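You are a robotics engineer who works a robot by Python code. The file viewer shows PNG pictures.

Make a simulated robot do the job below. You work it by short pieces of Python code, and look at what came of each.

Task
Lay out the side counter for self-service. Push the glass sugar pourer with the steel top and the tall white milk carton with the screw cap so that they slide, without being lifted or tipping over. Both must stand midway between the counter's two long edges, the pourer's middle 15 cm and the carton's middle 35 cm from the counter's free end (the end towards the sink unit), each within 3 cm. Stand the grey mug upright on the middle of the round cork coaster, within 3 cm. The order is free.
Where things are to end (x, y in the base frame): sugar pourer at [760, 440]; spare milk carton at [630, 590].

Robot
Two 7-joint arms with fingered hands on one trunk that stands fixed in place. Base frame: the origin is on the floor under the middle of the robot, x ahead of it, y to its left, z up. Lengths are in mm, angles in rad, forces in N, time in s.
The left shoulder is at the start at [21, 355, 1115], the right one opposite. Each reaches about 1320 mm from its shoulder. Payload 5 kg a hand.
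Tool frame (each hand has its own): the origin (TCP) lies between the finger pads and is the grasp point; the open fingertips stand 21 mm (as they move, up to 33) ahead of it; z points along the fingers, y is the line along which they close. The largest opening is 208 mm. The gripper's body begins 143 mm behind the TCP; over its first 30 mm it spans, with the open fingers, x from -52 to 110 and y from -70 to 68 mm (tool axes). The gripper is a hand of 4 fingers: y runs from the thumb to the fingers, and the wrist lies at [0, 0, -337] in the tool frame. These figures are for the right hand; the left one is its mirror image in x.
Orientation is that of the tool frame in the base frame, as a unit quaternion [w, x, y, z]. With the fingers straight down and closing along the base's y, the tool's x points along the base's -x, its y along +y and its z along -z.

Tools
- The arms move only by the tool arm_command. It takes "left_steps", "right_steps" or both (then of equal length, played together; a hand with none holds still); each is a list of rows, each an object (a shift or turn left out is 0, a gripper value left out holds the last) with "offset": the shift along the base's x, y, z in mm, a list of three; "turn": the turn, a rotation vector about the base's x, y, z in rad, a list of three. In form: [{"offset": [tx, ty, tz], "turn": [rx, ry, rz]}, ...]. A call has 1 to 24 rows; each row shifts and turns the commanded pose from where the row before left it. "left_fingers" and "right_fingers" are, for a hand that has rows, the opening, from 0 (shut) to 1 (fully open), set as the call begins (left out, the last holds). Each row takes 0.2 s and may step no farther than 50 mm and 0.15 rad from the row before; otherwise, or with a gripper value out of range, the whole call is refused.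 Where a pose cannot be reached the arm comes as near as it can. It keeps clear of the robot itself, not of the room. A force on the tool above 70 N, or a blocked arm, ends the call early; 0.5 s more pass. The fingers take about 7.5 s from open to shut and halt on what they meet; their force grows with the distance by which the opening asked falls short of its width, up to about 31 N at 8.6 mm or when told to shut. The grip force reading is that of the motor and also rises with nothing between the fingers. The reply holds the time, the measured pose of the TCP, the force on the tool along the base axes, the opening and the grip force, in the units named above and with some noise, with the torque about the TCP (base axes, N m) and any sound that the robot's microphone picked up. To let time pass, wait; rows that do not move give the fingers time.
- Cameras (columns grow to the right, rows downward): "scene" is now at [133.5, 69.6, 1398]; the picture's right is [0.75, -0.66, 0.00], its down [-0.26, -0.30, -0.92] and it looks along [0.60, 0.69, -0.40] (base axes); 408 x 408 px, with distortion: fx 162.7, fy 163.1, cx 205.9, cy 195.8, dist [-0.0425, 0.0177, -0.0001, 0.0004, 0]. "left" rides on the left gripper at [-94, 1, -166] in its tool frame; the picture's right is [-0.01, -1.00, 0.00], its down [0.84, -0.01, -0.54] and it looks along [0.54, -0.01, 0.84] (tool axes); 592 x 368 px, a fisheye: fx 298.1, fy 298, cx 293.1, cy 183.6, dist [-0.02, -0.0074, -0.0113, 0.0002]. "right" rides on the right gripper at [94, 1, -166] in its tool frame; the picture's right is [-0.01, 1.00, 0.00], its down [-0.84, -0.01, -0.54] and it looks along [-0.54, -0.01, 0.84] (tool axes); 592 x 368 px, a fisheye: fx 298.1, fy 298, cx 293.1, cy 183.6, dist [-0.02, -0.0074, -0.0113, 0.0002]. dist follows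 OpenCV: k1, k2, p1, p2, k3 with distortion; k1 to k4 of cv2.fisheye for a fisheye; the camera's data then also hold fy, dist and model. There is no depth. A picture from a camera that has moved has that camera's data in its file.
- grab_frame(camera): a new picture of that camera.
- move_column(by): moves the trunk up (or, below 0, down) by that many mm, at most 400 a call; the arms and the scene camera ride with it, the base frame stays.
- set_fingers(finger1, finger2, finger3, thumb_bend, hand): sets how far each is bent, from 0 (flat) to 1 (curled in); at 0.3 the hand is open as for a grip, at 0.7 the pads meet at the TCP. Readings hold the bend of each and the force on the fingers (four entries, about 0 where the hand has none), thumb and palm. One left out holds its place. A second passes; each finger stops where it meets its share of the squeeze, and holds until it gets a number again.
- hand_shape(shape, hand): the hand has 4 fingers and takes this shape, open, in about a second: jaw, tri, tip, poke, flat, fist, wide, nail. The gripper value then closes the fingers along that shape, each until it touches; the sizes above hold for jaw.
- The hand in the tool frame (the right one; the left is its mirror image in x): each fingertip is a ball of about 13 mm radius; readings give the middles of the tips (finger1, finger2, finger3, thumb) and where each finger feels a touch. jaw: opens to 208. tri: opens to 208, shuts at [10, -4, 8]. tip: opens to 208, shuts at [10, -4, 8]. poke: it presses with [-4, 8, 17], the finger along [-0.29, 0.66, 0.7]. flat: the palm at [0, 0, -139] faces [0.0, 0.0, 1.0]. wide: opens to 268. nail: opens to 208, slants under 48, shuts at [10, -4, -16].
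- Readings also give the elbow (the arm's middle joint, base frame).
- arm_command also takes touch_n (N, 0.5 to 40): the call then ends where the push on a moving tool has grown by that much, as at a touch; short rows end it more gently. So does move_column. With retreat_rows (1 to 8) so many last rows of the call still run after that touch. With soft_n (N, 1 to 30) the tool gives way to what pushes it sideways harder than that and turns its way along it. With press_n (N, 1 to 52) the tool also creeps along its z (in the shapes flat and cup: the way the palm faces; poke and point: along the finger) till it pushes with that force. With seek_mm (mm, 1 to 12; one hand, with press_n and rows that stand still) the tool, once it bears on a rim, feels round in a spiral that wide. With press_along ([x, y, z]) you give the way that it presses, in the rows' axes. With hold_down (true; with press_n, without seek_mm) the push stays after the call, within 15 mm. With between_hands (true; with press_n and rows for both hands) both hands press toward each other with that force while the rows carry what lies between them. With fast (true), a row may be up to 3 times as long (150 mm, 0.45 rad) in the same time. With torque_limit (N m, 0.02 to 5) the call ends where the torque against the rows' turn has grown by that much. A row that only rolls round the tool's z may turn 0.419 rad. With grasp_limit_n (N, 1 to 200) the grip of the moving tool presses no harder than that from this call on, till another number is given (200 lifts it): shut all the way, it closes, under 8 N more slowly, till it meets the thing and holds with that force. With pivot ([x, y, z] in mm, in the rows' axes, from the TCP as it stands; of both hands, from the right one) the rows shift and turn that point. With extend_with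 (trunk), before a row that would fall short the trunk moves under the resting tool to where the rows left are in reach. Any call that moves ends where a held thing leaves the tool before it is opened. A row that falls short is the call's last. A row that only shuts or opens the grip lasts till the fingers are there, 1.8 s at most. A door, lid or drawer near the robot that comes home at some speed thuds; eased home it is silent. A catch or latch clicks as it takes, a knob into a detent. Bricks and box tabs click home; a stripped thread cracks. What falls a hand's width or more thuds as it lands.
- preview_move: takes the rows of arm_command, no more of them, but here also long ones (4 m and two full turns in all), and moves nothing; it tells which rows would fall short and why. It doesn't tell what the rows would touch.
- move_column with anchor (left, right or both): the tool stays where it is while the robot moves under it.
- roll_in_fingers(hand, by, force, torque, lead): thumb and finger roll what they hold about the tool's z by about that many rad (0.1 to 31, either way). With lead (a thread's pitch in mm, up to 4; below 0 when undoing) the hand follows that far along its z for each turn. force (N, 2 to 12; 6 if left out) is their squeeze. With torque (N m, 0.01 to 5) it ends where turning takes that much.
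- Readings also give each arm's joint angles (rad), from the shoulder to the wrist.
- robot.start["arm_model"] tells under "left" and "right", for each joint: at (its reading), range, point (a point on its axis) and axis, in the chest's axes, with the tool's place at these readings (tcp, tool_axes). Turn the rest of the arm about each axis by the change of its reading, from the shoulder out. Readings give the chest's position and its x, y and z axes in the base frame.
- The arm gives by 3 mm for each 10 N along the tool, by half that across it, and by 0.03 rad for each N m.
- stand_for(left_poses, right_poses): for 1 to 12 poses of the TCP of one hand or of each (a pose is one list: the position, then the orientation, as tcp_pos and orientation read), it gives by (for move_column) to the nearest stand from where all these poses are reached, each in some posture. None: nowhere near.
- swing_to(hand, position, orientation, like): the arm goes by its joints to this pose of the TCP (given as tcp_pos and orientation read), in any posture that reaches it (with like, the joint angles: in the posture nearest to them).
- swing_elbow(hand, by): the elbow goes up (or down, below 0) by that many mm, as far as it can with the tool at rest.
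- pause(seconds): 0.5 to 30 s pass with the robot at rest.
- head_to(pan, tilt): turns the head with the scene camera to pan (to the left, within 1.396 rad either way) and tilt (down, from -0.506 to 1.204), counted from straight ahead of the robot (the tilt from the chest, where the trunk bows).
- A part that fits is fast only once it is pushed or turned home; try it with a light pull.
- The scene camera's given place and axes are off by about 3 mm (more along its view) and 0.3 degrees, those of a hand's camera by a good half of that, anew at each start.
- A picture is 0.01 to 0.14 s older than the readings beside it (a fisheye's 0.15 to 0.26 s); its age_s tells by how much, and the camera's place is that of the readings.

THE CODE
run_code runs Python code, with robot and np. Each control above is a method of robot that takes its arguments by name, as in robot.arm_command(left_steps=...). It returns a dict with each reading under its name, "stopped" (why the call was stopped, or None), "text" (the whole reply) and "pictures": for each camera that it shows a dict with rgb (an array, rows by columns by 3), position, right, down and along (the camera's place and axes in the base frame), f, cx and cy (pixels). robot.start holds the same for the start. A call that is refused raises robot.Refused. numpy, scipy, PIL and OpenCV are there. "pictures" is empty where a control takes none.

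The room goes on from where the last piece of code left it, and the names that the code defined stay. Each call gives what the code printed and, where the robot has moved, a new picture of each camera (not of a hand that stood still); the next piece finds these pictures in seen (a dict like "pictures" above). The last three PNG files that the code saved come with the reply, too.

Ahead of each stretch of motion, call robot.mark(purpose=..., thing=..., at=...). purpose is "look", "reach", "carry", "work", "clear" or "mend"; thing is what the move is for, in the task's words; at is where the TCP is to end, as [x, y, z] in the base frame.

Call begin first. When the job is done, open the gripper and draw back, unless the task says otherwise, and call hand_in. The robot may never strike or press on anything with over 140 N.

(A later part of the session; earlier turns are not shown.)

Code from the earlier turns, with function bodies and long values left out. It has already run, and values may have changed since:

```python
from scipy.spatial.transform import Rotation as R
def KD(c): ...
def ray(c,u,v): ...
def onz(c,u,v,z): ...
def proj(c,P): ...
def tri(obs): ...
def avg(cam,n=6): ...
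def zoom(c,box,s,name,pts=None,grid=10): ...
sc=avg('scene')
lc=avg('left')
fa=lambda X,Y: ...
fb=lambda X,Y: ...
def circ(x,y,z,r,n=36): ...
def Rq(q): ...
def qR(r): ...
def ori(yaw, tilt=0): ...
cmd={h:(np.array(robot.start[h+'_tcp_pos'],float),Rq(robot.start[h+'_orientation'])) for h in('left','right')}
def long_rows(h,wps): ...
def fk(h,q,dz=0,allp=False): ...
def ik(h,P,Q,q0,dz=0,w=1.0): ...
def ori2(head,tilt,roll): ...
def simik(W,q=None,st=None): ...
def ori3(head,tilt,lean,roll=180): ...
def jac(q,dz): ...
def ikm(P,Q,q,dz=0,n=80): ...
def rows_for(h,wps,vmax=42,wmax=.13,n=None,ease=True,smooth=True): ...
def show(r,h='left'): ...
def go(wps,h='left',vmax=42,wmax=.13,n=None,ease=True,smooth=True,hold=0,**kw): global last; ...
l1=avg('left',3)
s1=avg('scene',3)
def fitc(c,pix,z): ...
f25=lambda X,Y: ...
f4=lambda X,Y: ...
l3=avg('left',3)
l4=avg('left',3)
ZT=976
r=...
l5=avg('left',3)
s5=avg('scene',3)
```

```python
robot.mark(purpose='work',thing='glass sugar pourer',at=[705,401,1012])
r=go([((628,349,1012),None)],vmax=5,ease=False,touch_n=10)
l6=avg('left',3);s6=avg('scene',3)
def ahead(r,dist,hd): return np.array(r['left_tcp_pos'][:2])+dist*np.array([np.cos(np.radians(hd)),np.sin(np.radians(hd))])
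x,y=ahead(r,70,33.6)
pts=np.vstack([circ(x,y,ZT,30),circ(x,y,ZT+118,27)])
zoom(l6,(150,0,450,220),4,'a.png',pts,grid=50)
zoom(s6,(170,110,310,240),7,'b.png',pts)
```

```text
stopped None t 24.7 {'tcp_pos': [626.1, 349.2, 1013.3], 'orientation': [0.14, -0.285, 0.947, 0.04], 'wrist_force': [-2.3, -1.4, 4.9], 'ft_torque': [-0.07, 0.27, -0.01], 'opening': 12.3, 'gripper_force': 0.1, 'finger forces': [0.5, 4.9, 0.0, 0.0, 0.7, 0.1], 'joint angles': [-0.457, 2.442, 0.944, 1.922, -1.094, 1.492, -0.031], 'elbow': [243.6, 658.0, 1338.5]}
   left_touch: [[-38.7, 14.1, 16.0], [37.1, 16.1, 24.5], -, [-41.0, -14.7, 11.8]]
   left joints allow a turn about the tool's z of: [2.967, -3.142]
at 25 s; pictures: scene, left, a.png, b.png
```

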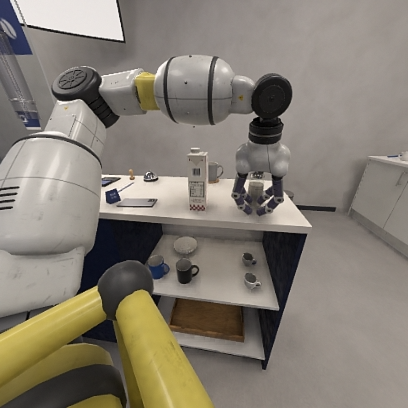

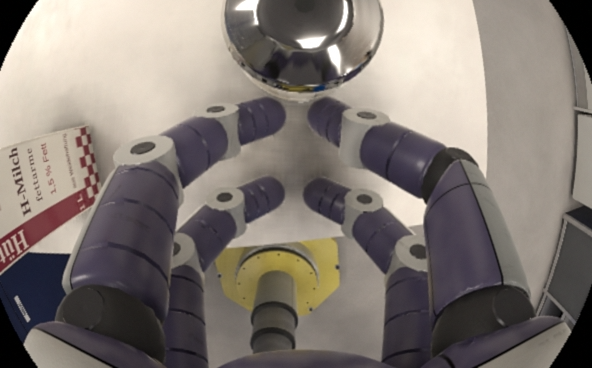

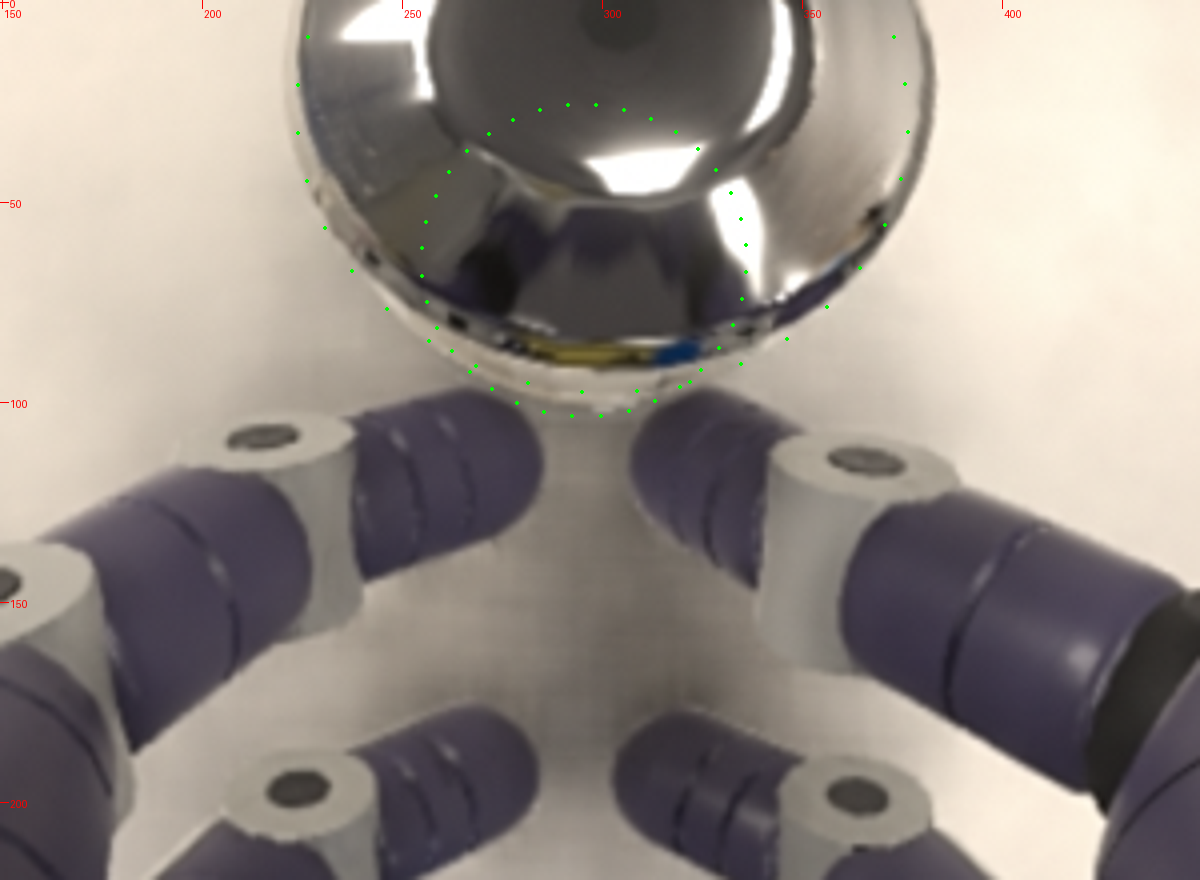

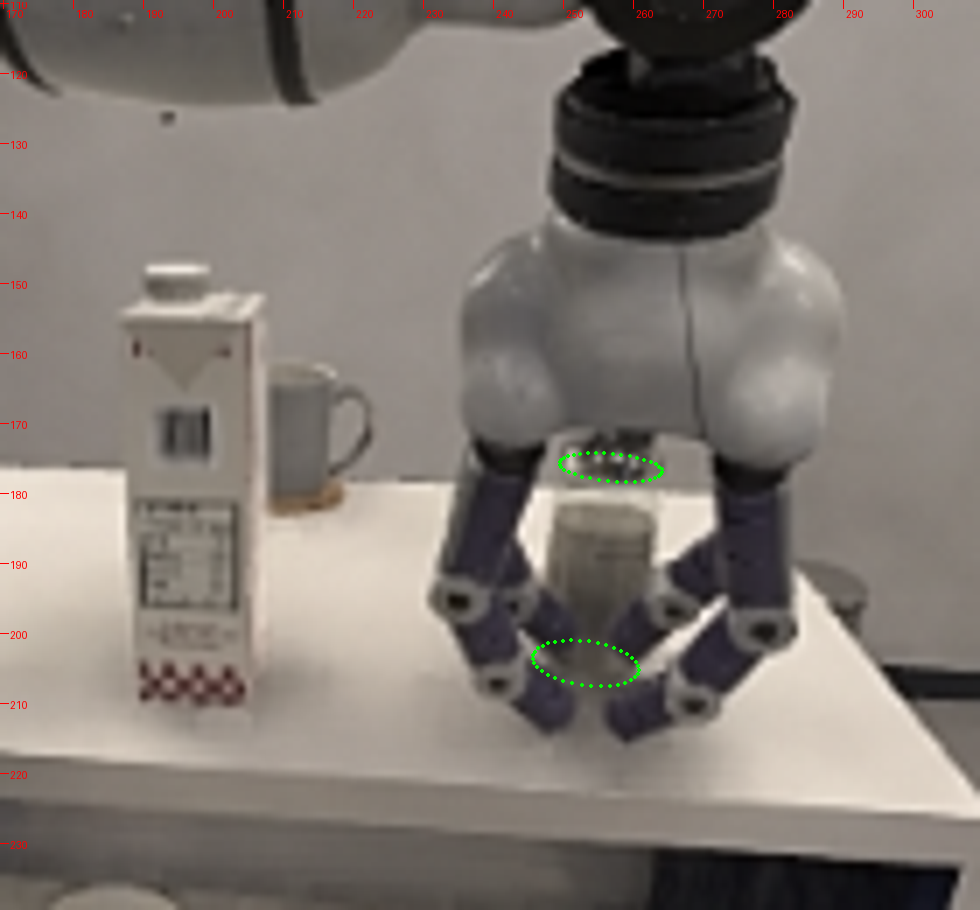

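```python
r=go([((645,360.5,1015),None),((704,401,1015.5),None)],vmax=5,ease=False,smooth=False,touch_n=10)
l7=avg('left',3);s7=avg('scene',3)
ZT=978
x,y=ahead(r,72,33.6);print(x,y)
pts=np.vstack([circ(x,y,ZT,30),circ(x,y,ZT+118,27)])
zoom(l7,(150,0,450,220),4,'a.png',pts,grid=50)
zoom(s7,(170,110,310,240),7,'b.png',pts)
```

```text
stopped None t 29.1 {'tcp_pos': [701.9, 401.1, 1014.7], 'orientation': [0.141, -0.285, 0.947, 0.04], 'wrist_force': [-1.4, -0.1, -0.3], 'ft_torque': [0.02, 0.04, 0.04], 'opening': 12.3, 'gripper_force': 0.1, 'finger forces': [0.7, 0.0, 0.1, 0.0, 0.6, 0.0], 'joint angles': [-0.532, 2.438, 0.915, 1.754, -1.154, 1.494, -0.182], 'elbow': [269.6, 662.2, 1321.7]}
   left_touch: [[-37.5, 15.3, 18.4], -, -, [-39.9, -15.5, 11.8]]
   left joints allow a turn about the tool's z of: [2.793, -3.142]
761.8703293311271 440.94419154552077
at 29 s; pictures: scene, left, a.png, b.png
```

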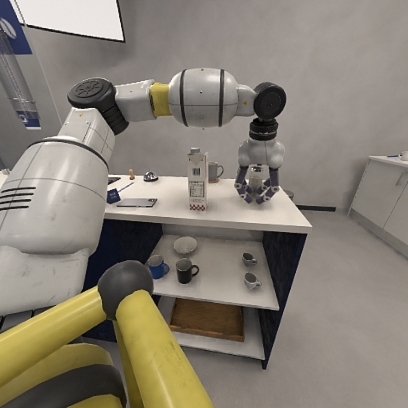

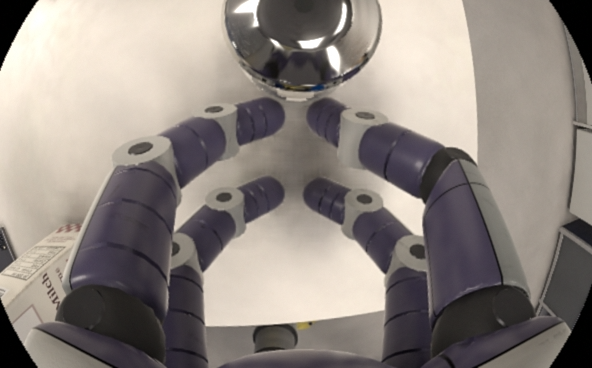

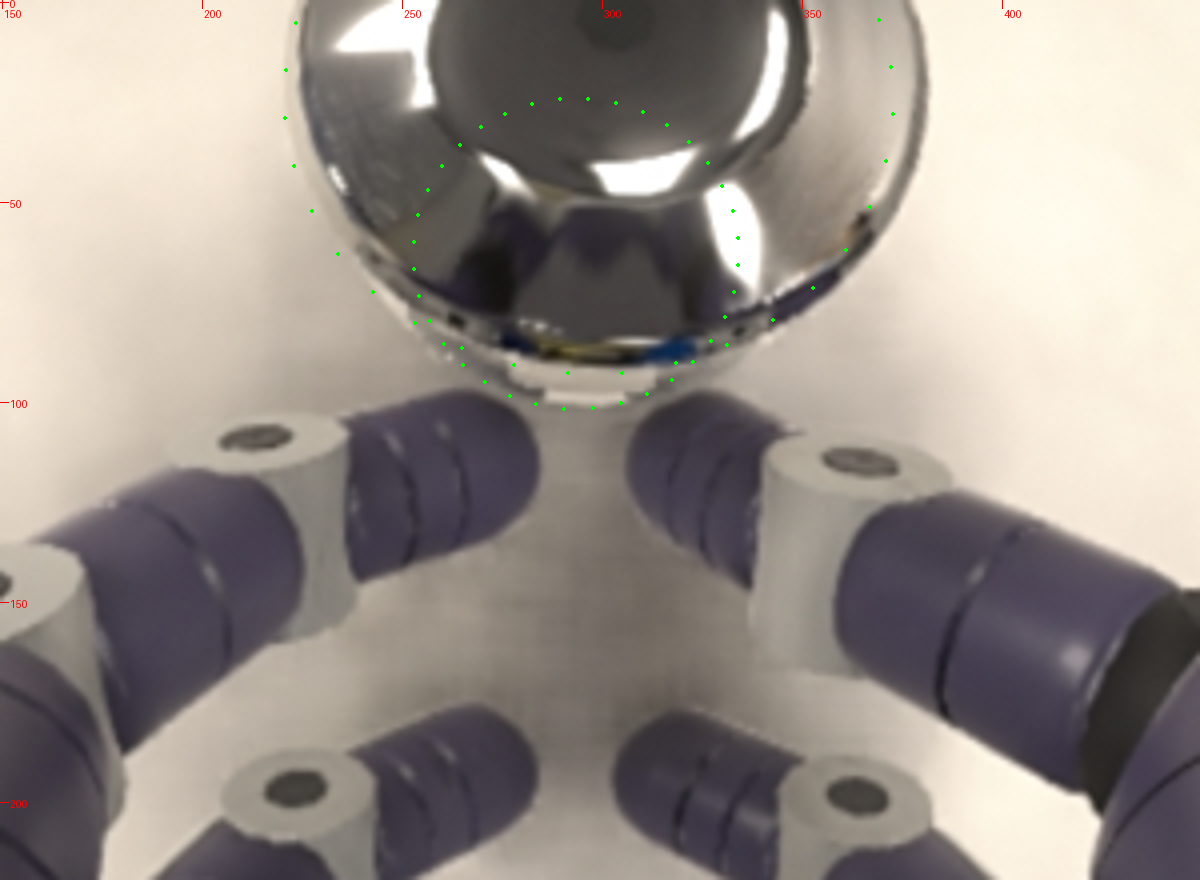

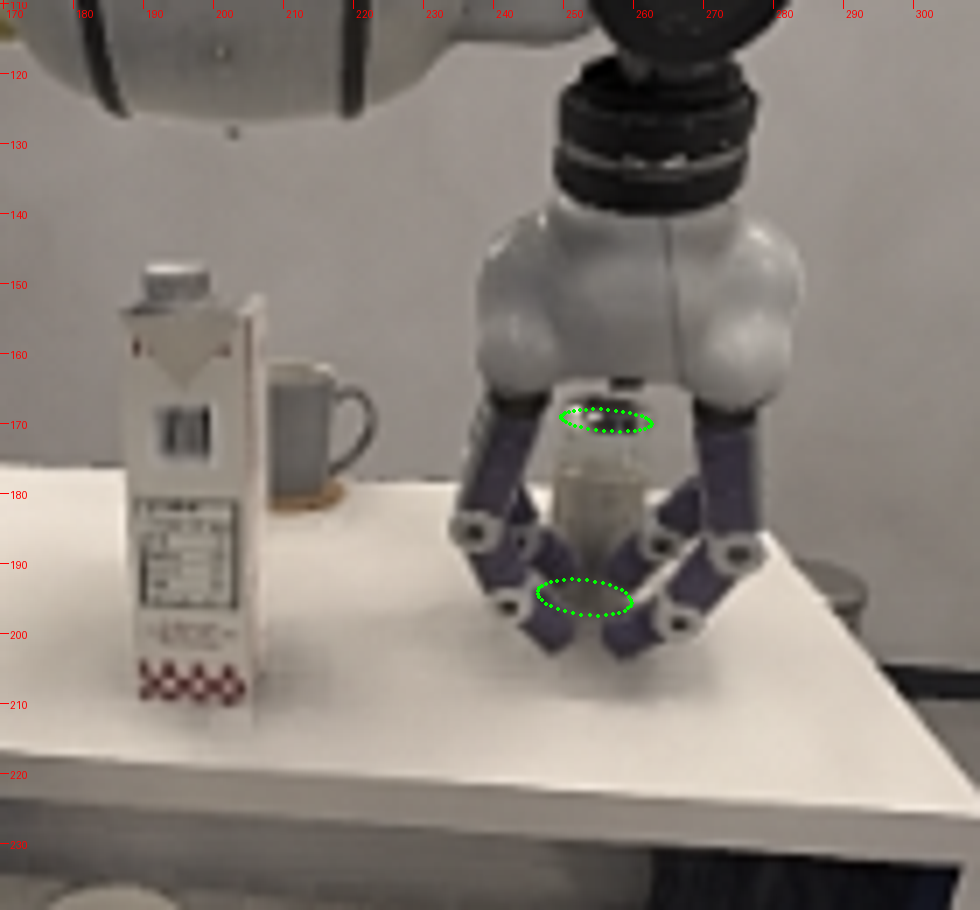

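```python
C=np.array([686,171.]);dv=np.array([.749,.662]);eu=np.array([-.662,.749])
uv=lambda u,v,z:(*(C+u*eu+v*dv),z)
T1=np.array([473.8,864.4,1149.7]);R1=Rq([-0.002,0.198,0.98,0])
zoom(s1,(125,85,195,200),8,'a.png',T1+R1.apply([[-110,0,-143],[-110,0,-173],[-94,0,-166],[-130,0,-190],[-56,0,-139],[-56,0,-221],[-42,77,8],[0,0,-337]]))
print('carton base',onz(l5,*f25(238,324),ZT),onz(l5,*f25(220,141),ZT))
W=[(uv(166,135,1020),ori(34,18)),(uv(205,38,1030),ori(39,27)),(uv(272,-12,1030),ori(41.3,31.5)),(uv(381,-8,1023),ori(41.3,31.5))]
rows,end=rows_for('left',W,vmax=36);print(len(rows),end[0],robot.preview_move(left_steps=rows)['text'])
hp=np.array([[x,y,z] for x in(-46,46) for y,z in[(0,15),(30,15),(-30,15),(60,-20),(-60,-20),(85,-60),(-85,-60)]]+[[x,y,z] for x in(-56,56) for y in(-78,-40,0,40,78) for z in(-130,-221)]+[[-110,y,z] for y in(-30,0,30) for z in(-143,-173)])
p,q=cmd['left']
for row in rows:
    p=p+row['offset'];q=R.from_rotvec(row['turn'])*q;X=p+q.apply(hp);U=(X[:,:2]-C)@eu;V=(X[:,:2]-C)@dv
    dd=np.sqrt(np.maximum(0,abs(U-380)-30)**2+np.maximum(0,abs(V-92.5)-35)**2+np.maximum(0,X[:,2]-1200)**2);print(round(dd.min()),end=' ')
```

```text
carton base [500.43 473.56 978.  ] [551.52 518.58 978.  ]
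11 [ 427.79  451.07 1023.  ] every row is in reach
left fingertips at the last pose, as now bent (base frame): [[436.0, 484.0, 1030.0], [399.0, 452.0, 999.0], [424.0, 423.0, 1000.0], [461.0, 457.0, 1031.0]]
95 90 85 75 55 46 44 36 29 23 18
at 29 s; pictures: scene, a.png
```

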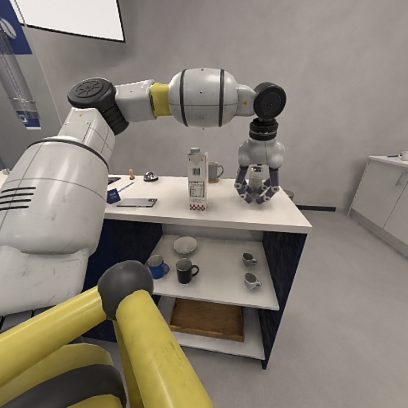

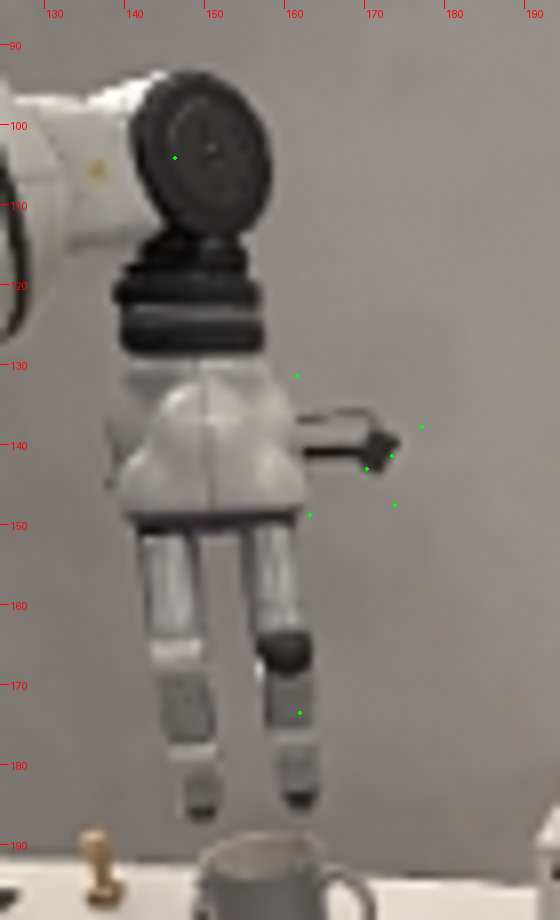

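```python
W=[(uv(166,135,1020),ori(34,18)),(uv(205,38,1028),ori(39,25)),(uv(272,-12,1028),ori(41.3,28.5)),(uv(380,-6,1021.5),ori(41.3,28.5))]
robot.mark(purpose='reach',thing='tall white milk carton',at=[float(v) for v in W[-1][0]])
r=go(W,vmax=32)
l8=avg('left',3);s8=avg('scene',3)
def box(x,y,hd,zs=(978,1182),a=34.5,b=29.5):
    M=R.from_euler('z',hd,degrees=True);out=[]
    for z in zs:
        for t in np.linspace(-1,1,7): out+=[[a*t,b,z],[a*t,-b,z],[a,b*t,z],[-a,b*t,z]]
    return M.apply(out)+[x,y,0]
pts=np.vstack([box(505,517,41.3),circ(763,439,ZT,30),circ(763,439,ZT+118,27)])
zoom(l8,(0,0,592,368),2.5,'a.png',box(505,517,41.3,zs=(978,)),grid=50)
zoom(s8,(150,110,310,250),7,'b.png',pts)
```

```text
stopped None t 32.1 {'tcp_pos': [427.9, 450.8, 1019.3], 'orientation': [0.233, -0.341, 0.907, 0.081], 'wrist_force': [-0.6, -0.8, -0.6], 'ft_torque': [0.04, -0.03, 0.03], 'opening': 12.3, 'gripper_force': 0.1, 'finger forces': [0.0, 0.0, 0.0, 0.0, 0.0, 0.0], 'joint angles': [-0.117, 2.133, 0.955, 2.402, -1.138, 1.717, 0.274], 'elbow': [96.9, 769.4, 1279.1]}
   left joints allow a turn about the tool's z of: [3.316, -2.967]
at 32 s; pictures: scene, left, a.png, b.png
```

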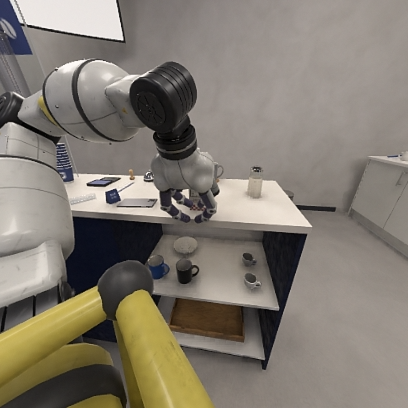

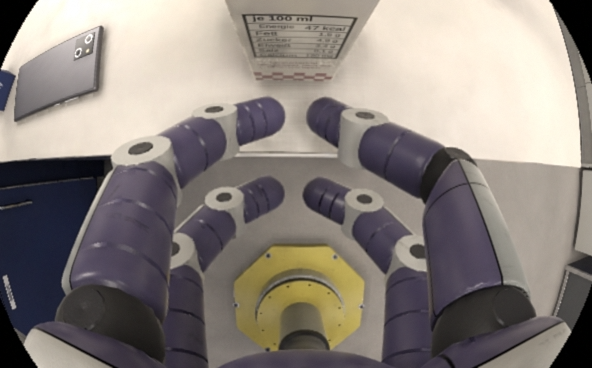

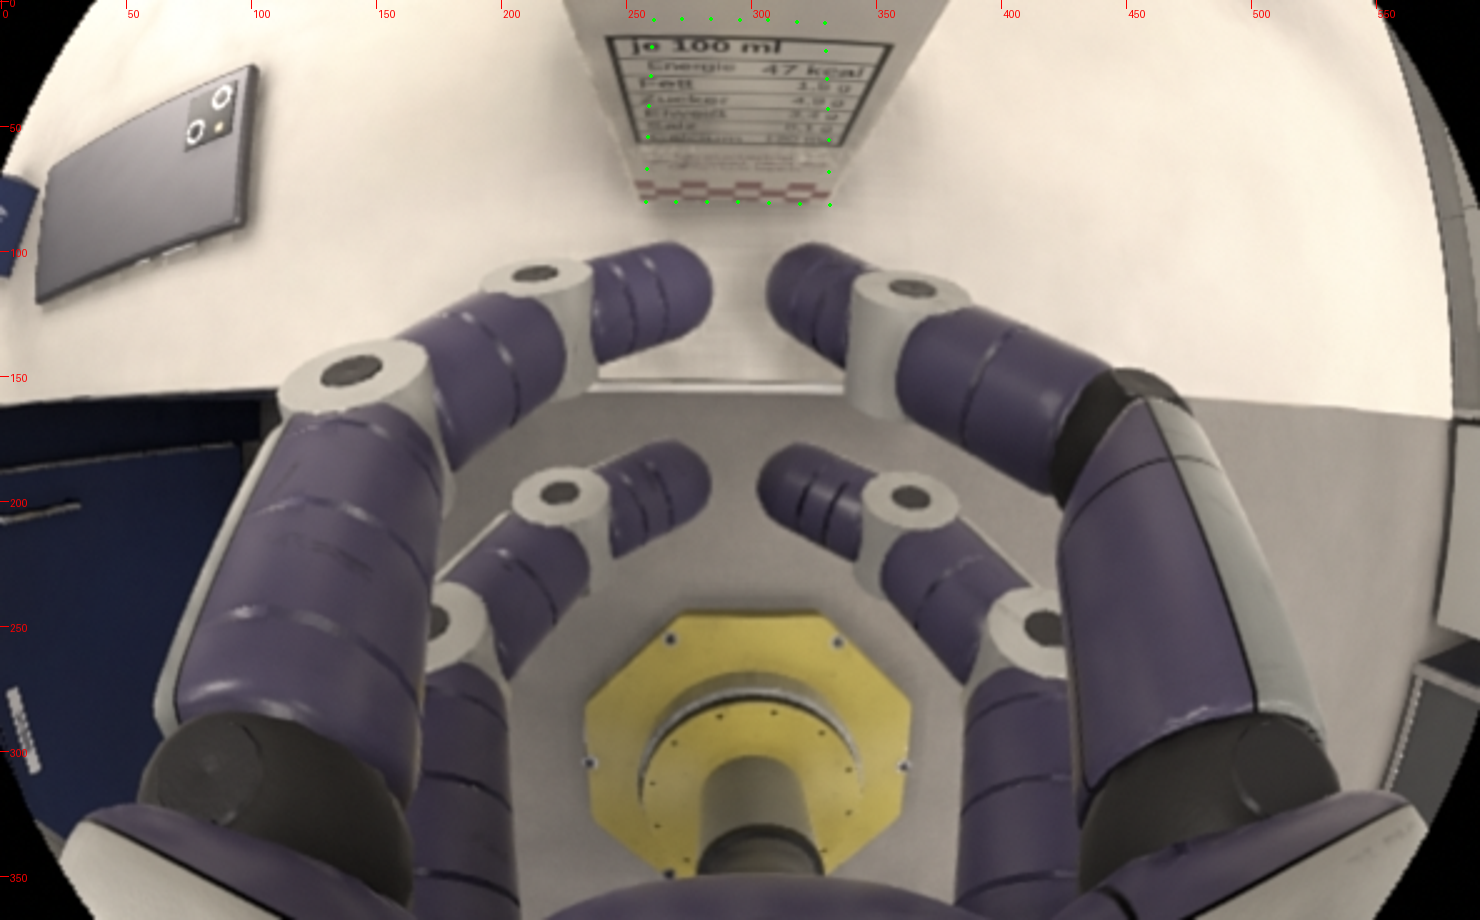

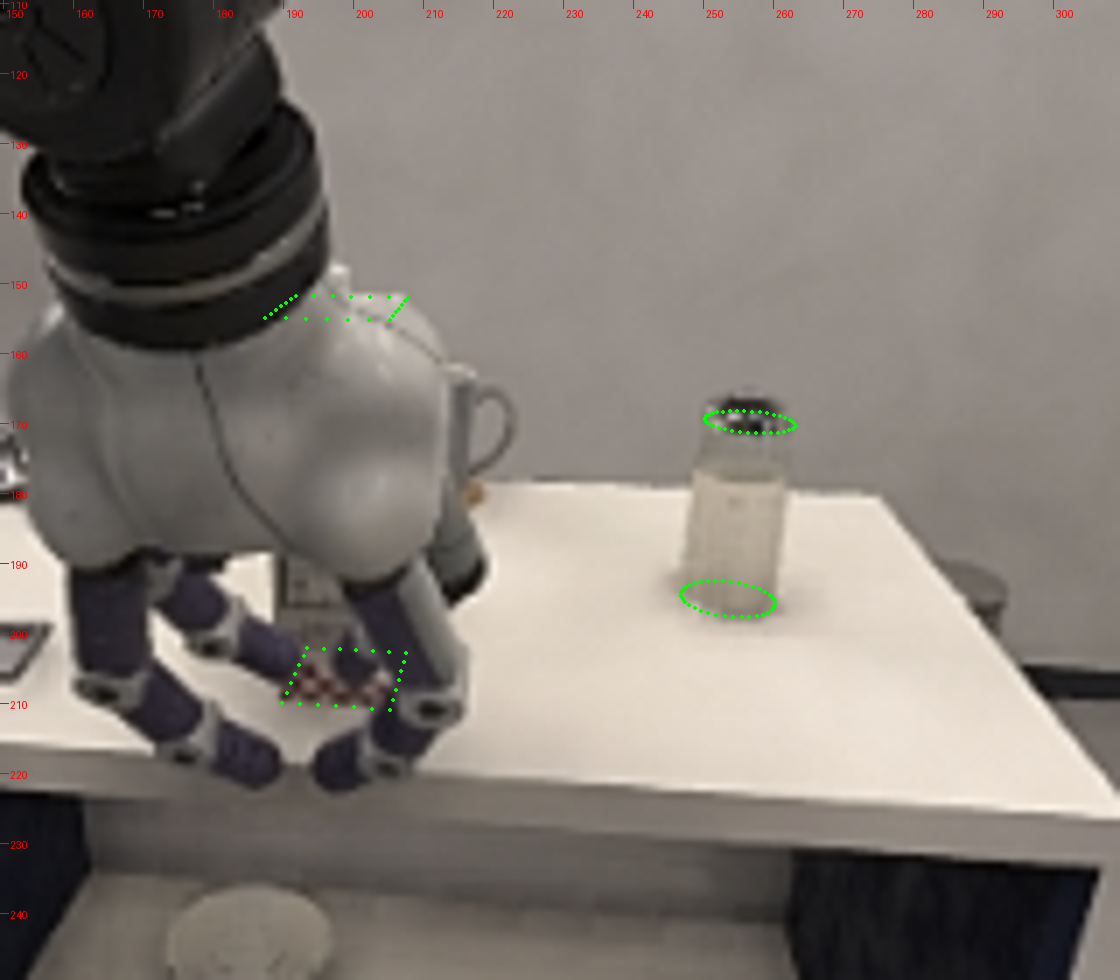

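```python
robot.mark(purpose='work',thing='tall white milk carton',at=[573,540,1024])
a=np.array(uv(383,16,1024));b=np.array([573.5,540.5,1024])
r=go([(a,None),(a+(b-a)*.33,None)],vmax=5,ease=False,smooth=False,touch_n=12)
l9=avg('left',3);s9=avg('scene',3)
x,y=ahead(r,77,41.3);print(x,y)
zoom(l9,(150,0,450,220),4,'a.png',box(x,y,41.3,zs=(978,1080)),grid=50)
zoom(s9,(150,110,310,250),7,'b.png',box(x,y,41.3))
```

```text
stopped None t 35.6 {'tcp_pos': [484.8, 491.8, 1022.1], 'orientation': [0.232, -0.343, 0.906, 0.086], 'wrist_force': [-1.1, -0.1, -0.1], 'ft_torque': [-0.01, -0.03, 0.05], 'opening': 11.8, 'gripper_force': 0.1, 'finger forces': [1.1, 0.0, 0.0, 0.0, 0.1, 0.1], 'joint angles': [-0.169, 2.098, 0.895, 2.302, -1.258, 1.724, 0.154], 'elbow': [112.6, 783.0, 1260.3]}
   left_touch: [[-36.7, 17.2, 24.3], -, -, -]
   left joints allow a turn about the tool's z of: [3.142, -2.967]
542.6473382797703 542.6201284329921
at 36 s; pictures: scene, left, a.png, b.png
```

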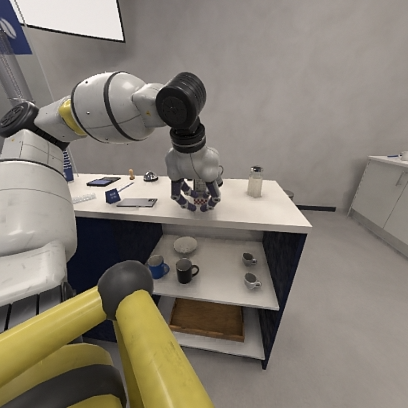

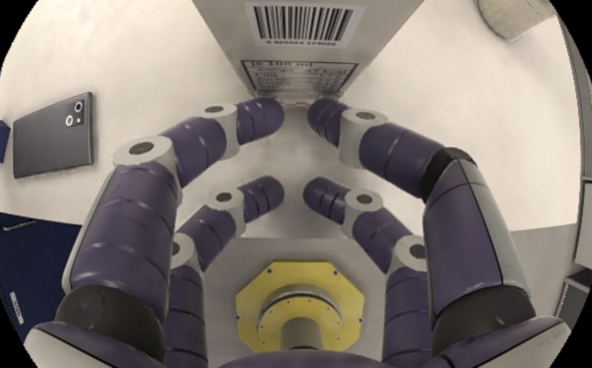

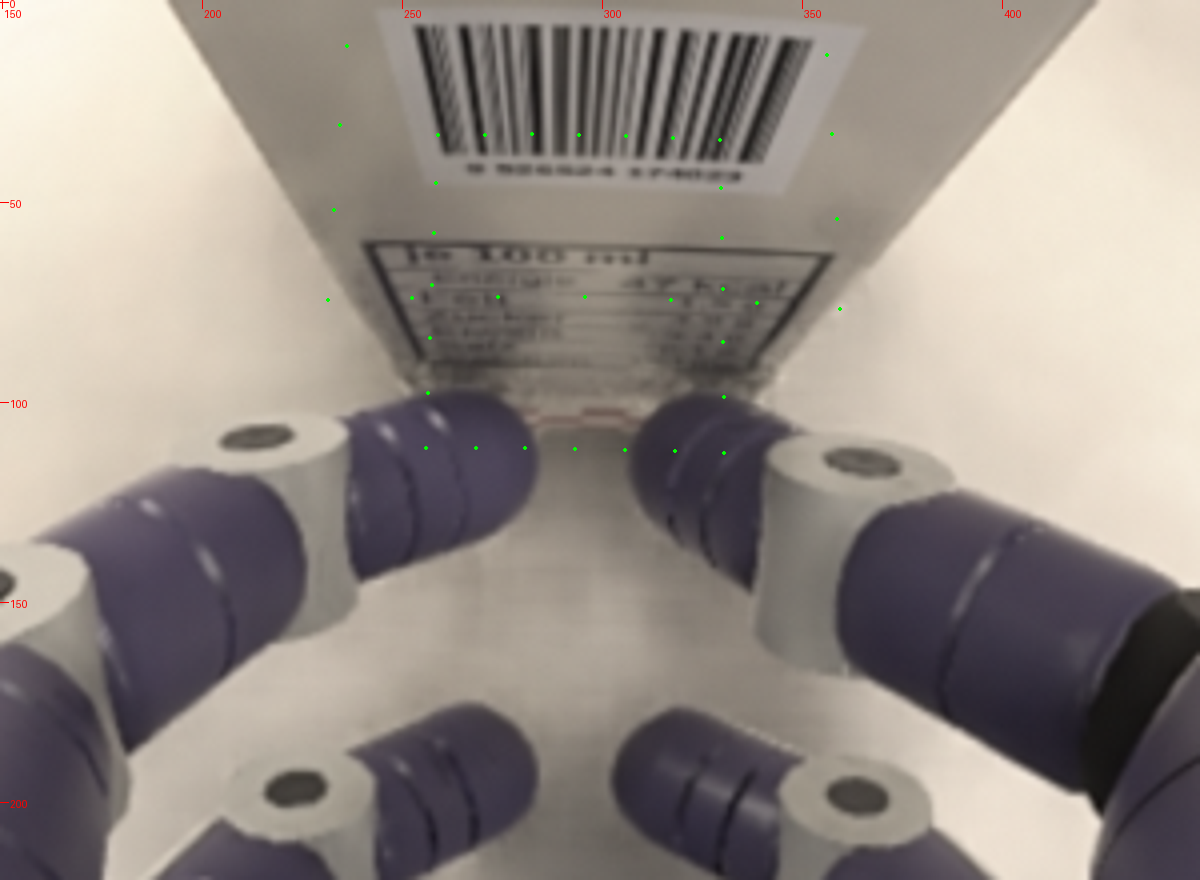

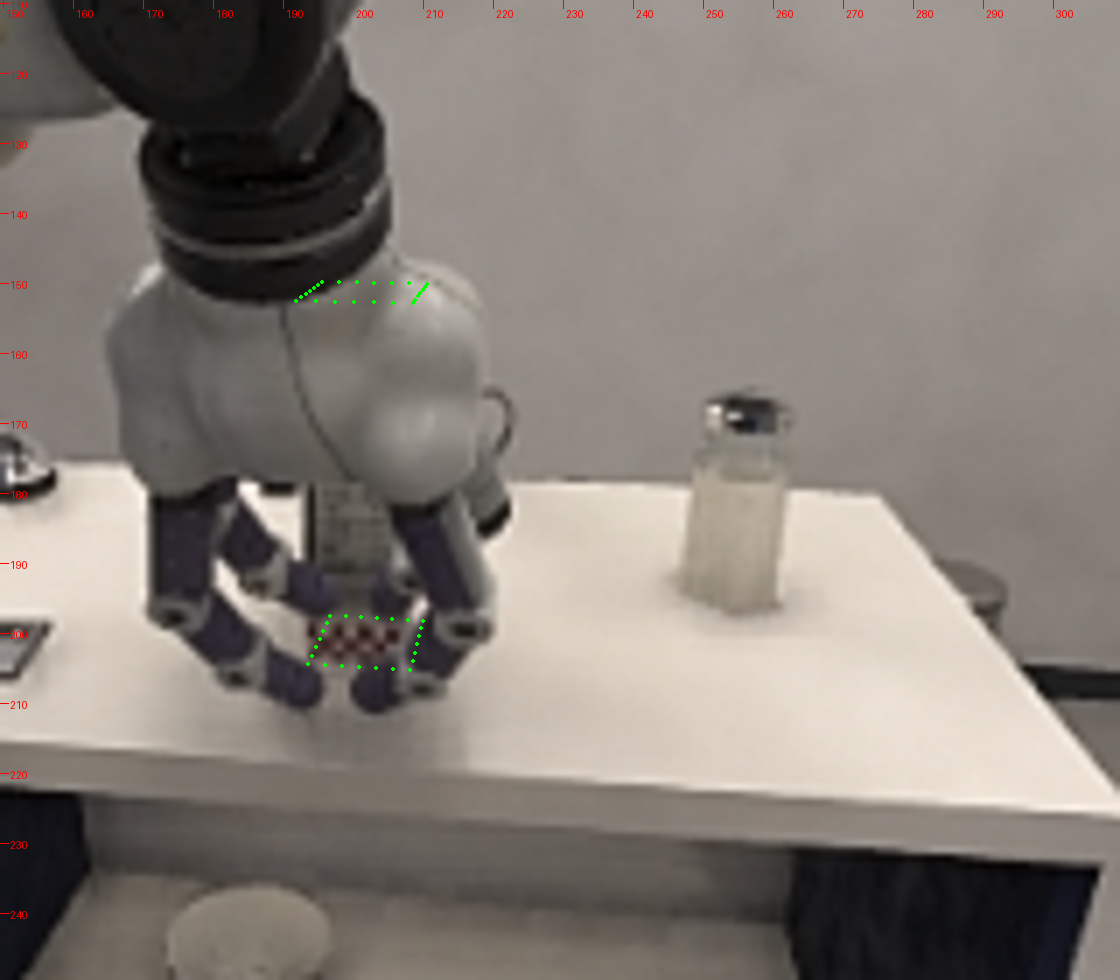

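```python
robot.mark(purpose='work',thing='tall white milk carton',at=[571,536,1024])
r=go([((571,536,1024),None)],vmax=5,ease=False,touch_n=10)
l10=avg('left',3);s10=avg('scene',3)
x,y=ahead(r,81,41.3);print(x,y)
zoom(l10,(150,0,450,220),4,'a.png',box(x,y,41.3,zs=(978,1080)),grid=50)
zoom(s10,(150,110,310,250),7,'b.png',box(630,590,41.3))
```

```text
stopped None t 39.8 {'tcp_pos': [569.8, 538.0, 1022.6], 'orientation': [0.231, -0.343, 0.907, 0.086], 'wrist_force': [-2.4, -1.5, -0.7], 'ft_torque': [-0.09, 0.04, 0.05], 'opening': 13.2, 'gripper_force': 0.0, 'finger forces': [1.8, 0.0, 0.0, 0.0, 0.3, 0.0], 'joint angles': [-0.257, 2.105, 0.838, 2.14, -1.379, 1.672, 0.007], 'elbow': [136.5, 780.6, 1253.0]}
   left_touch: [[-37.1, 17.8, 24.7], -, -, -]
   left joints allow a turn about the tool's z of: [2.967, -2.967]
630.6523948137843 591.4601351048359
at 40 s; pictures: scene, left, a.png, b.png
```

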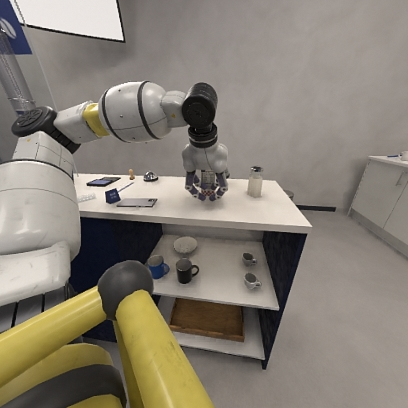

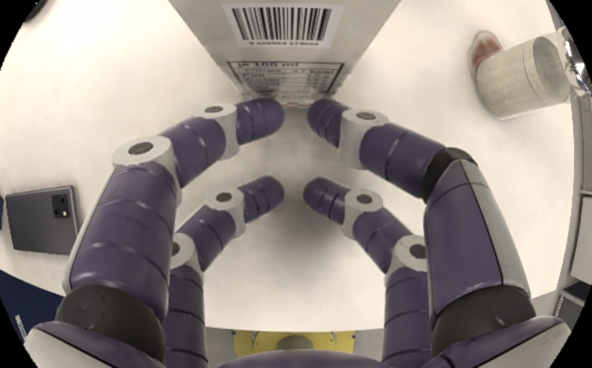

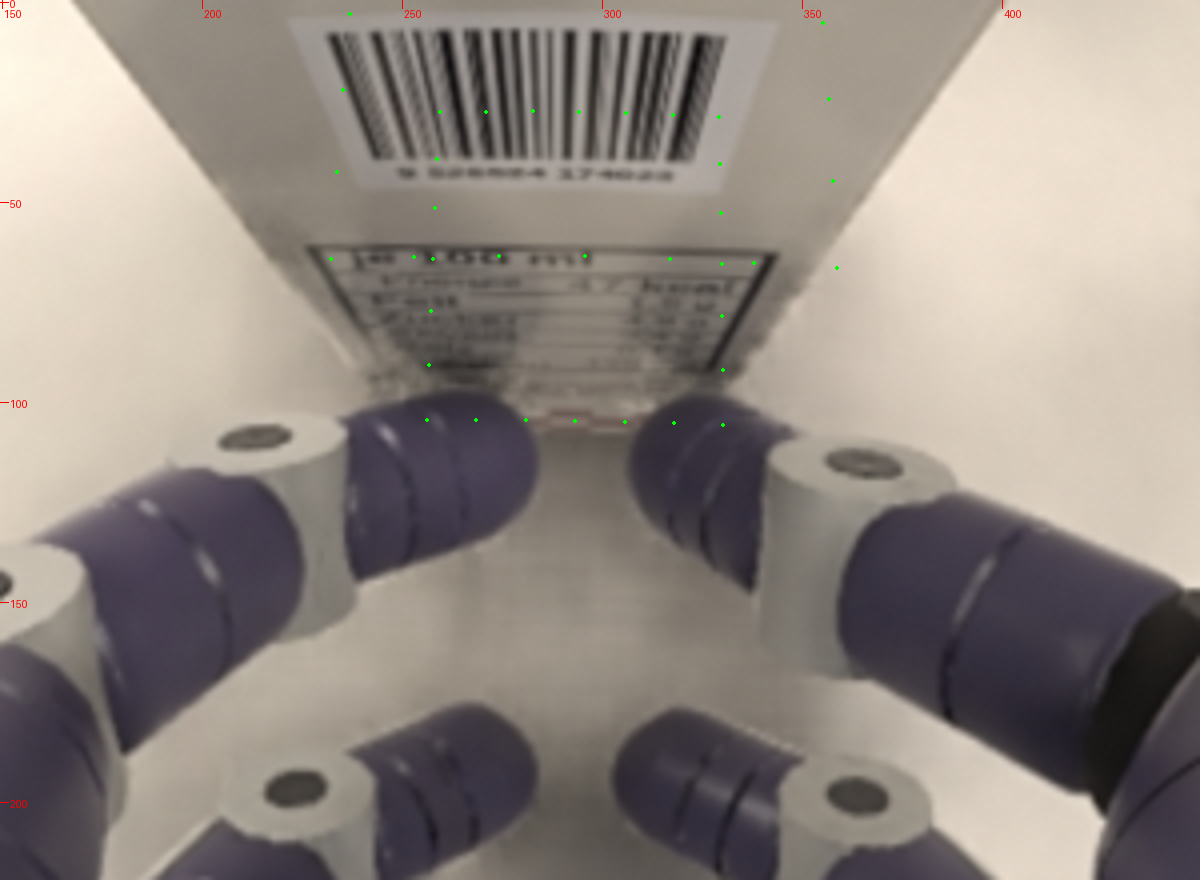

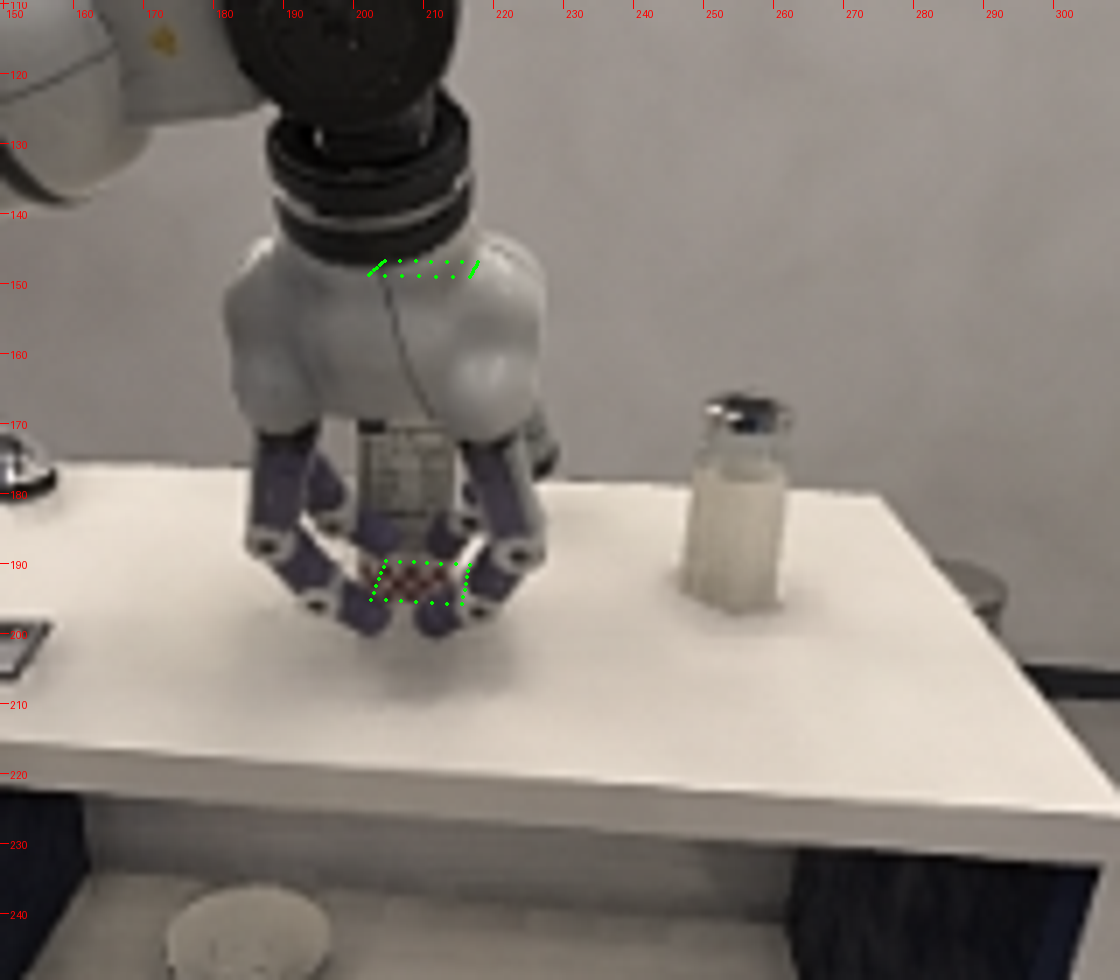

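```python
robot.mark(purpose='clear',thing='tall white milk carton',at=[395,595,1200])
r=go([((530,502,1042),None),((462,518,1120),ori(41.3,21)),((395,595,1200),ori(41.3,10))],vmax=36,left_fingers=1.0)
l11=avg('left',3);s11=avg('scene',6)
pts=np.vstack([box(630,590,41.3),circ(760,440,ZT,30),circ(760,440,ZT+118,27),circ(758,726,ZT+5,50)])
zoom(s11,(140,120,315,240),8,'a.png',pts)
zoom(s11,(60,120,315,240),6,'b.png')
```

```text
stopped None t 42.3 {'tcp_pos': [392.3, 596.2, 1198.7], 'orientation': [0.081, -0.352, 0.932, 0.029], 'wrist_force': [-0.8, 0.9, -1.0], 'ft_torque': [0.01, -0.04, -0.02], 'opening': 207.3, 'gripper_force': 0.0, 'finger forces': [0.1, 0.1, 0.0, 0.0, 0.0, 0.1], 'joint angles': [0.312, 2.238, 0.45, 1.82, -0.84, 1.925, -0.394], 'elbow': [-25.5, 743.2, 1315.9]}
   left joints allow a turn about the tool's z of: [2.618, -3.665]
at 42 s; pictures: scene, left, a.png, b.png
```

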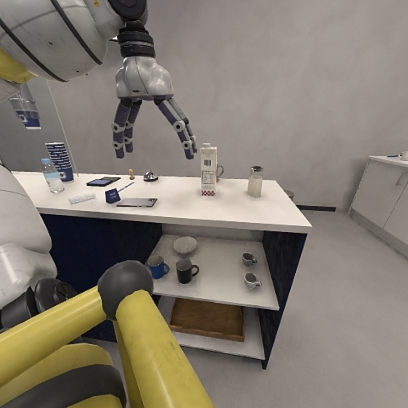

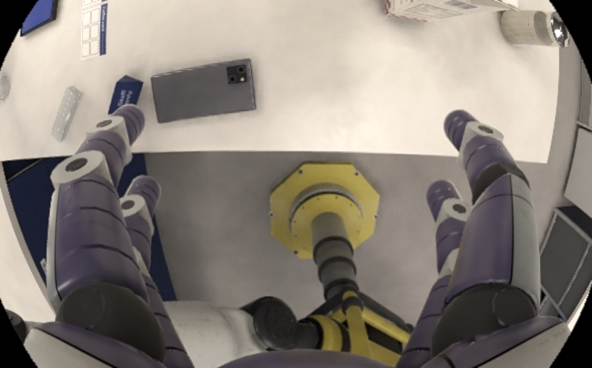

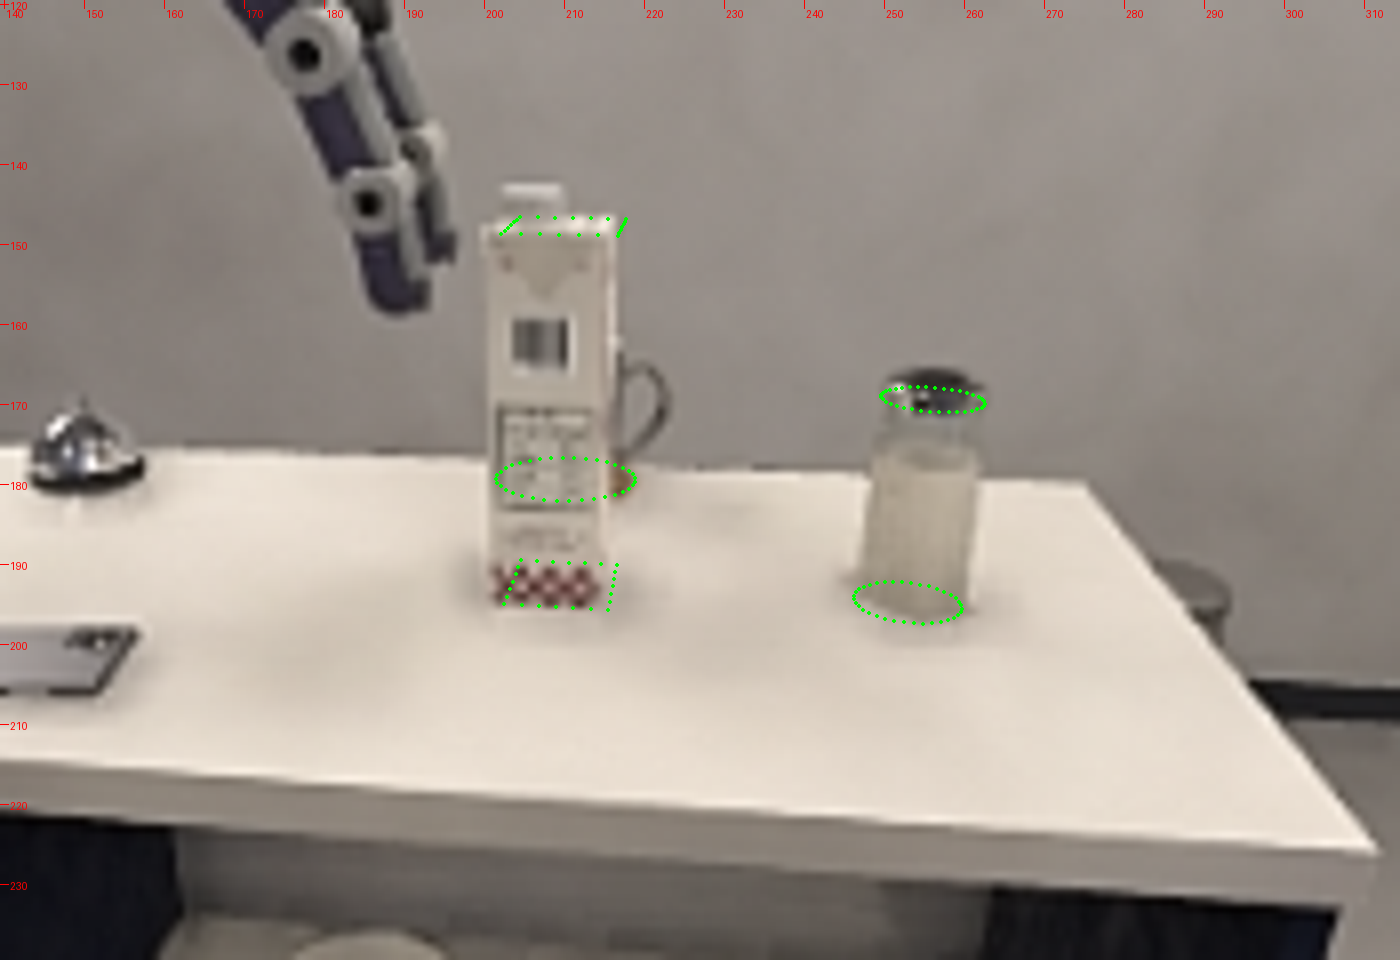

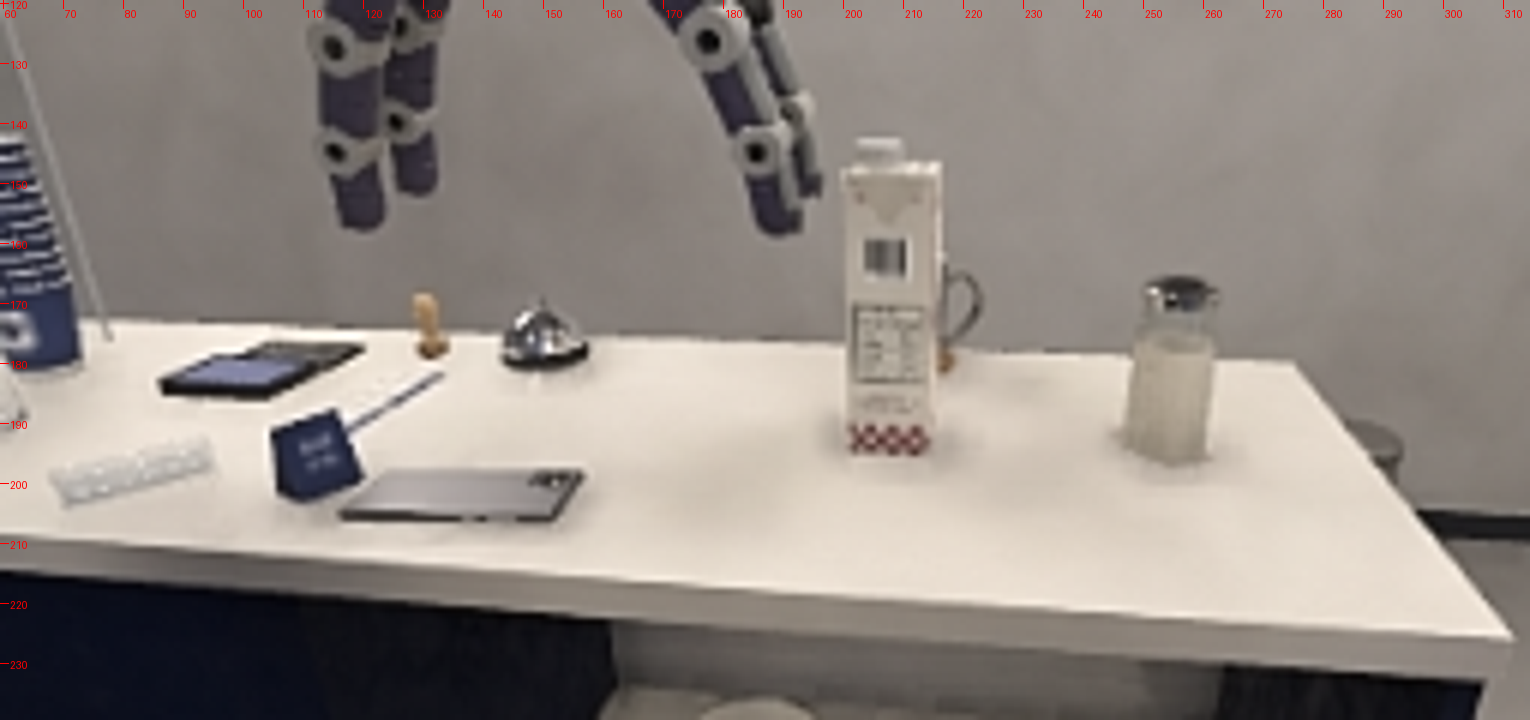

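Request:
hand_in()

```text
Handed in.
```

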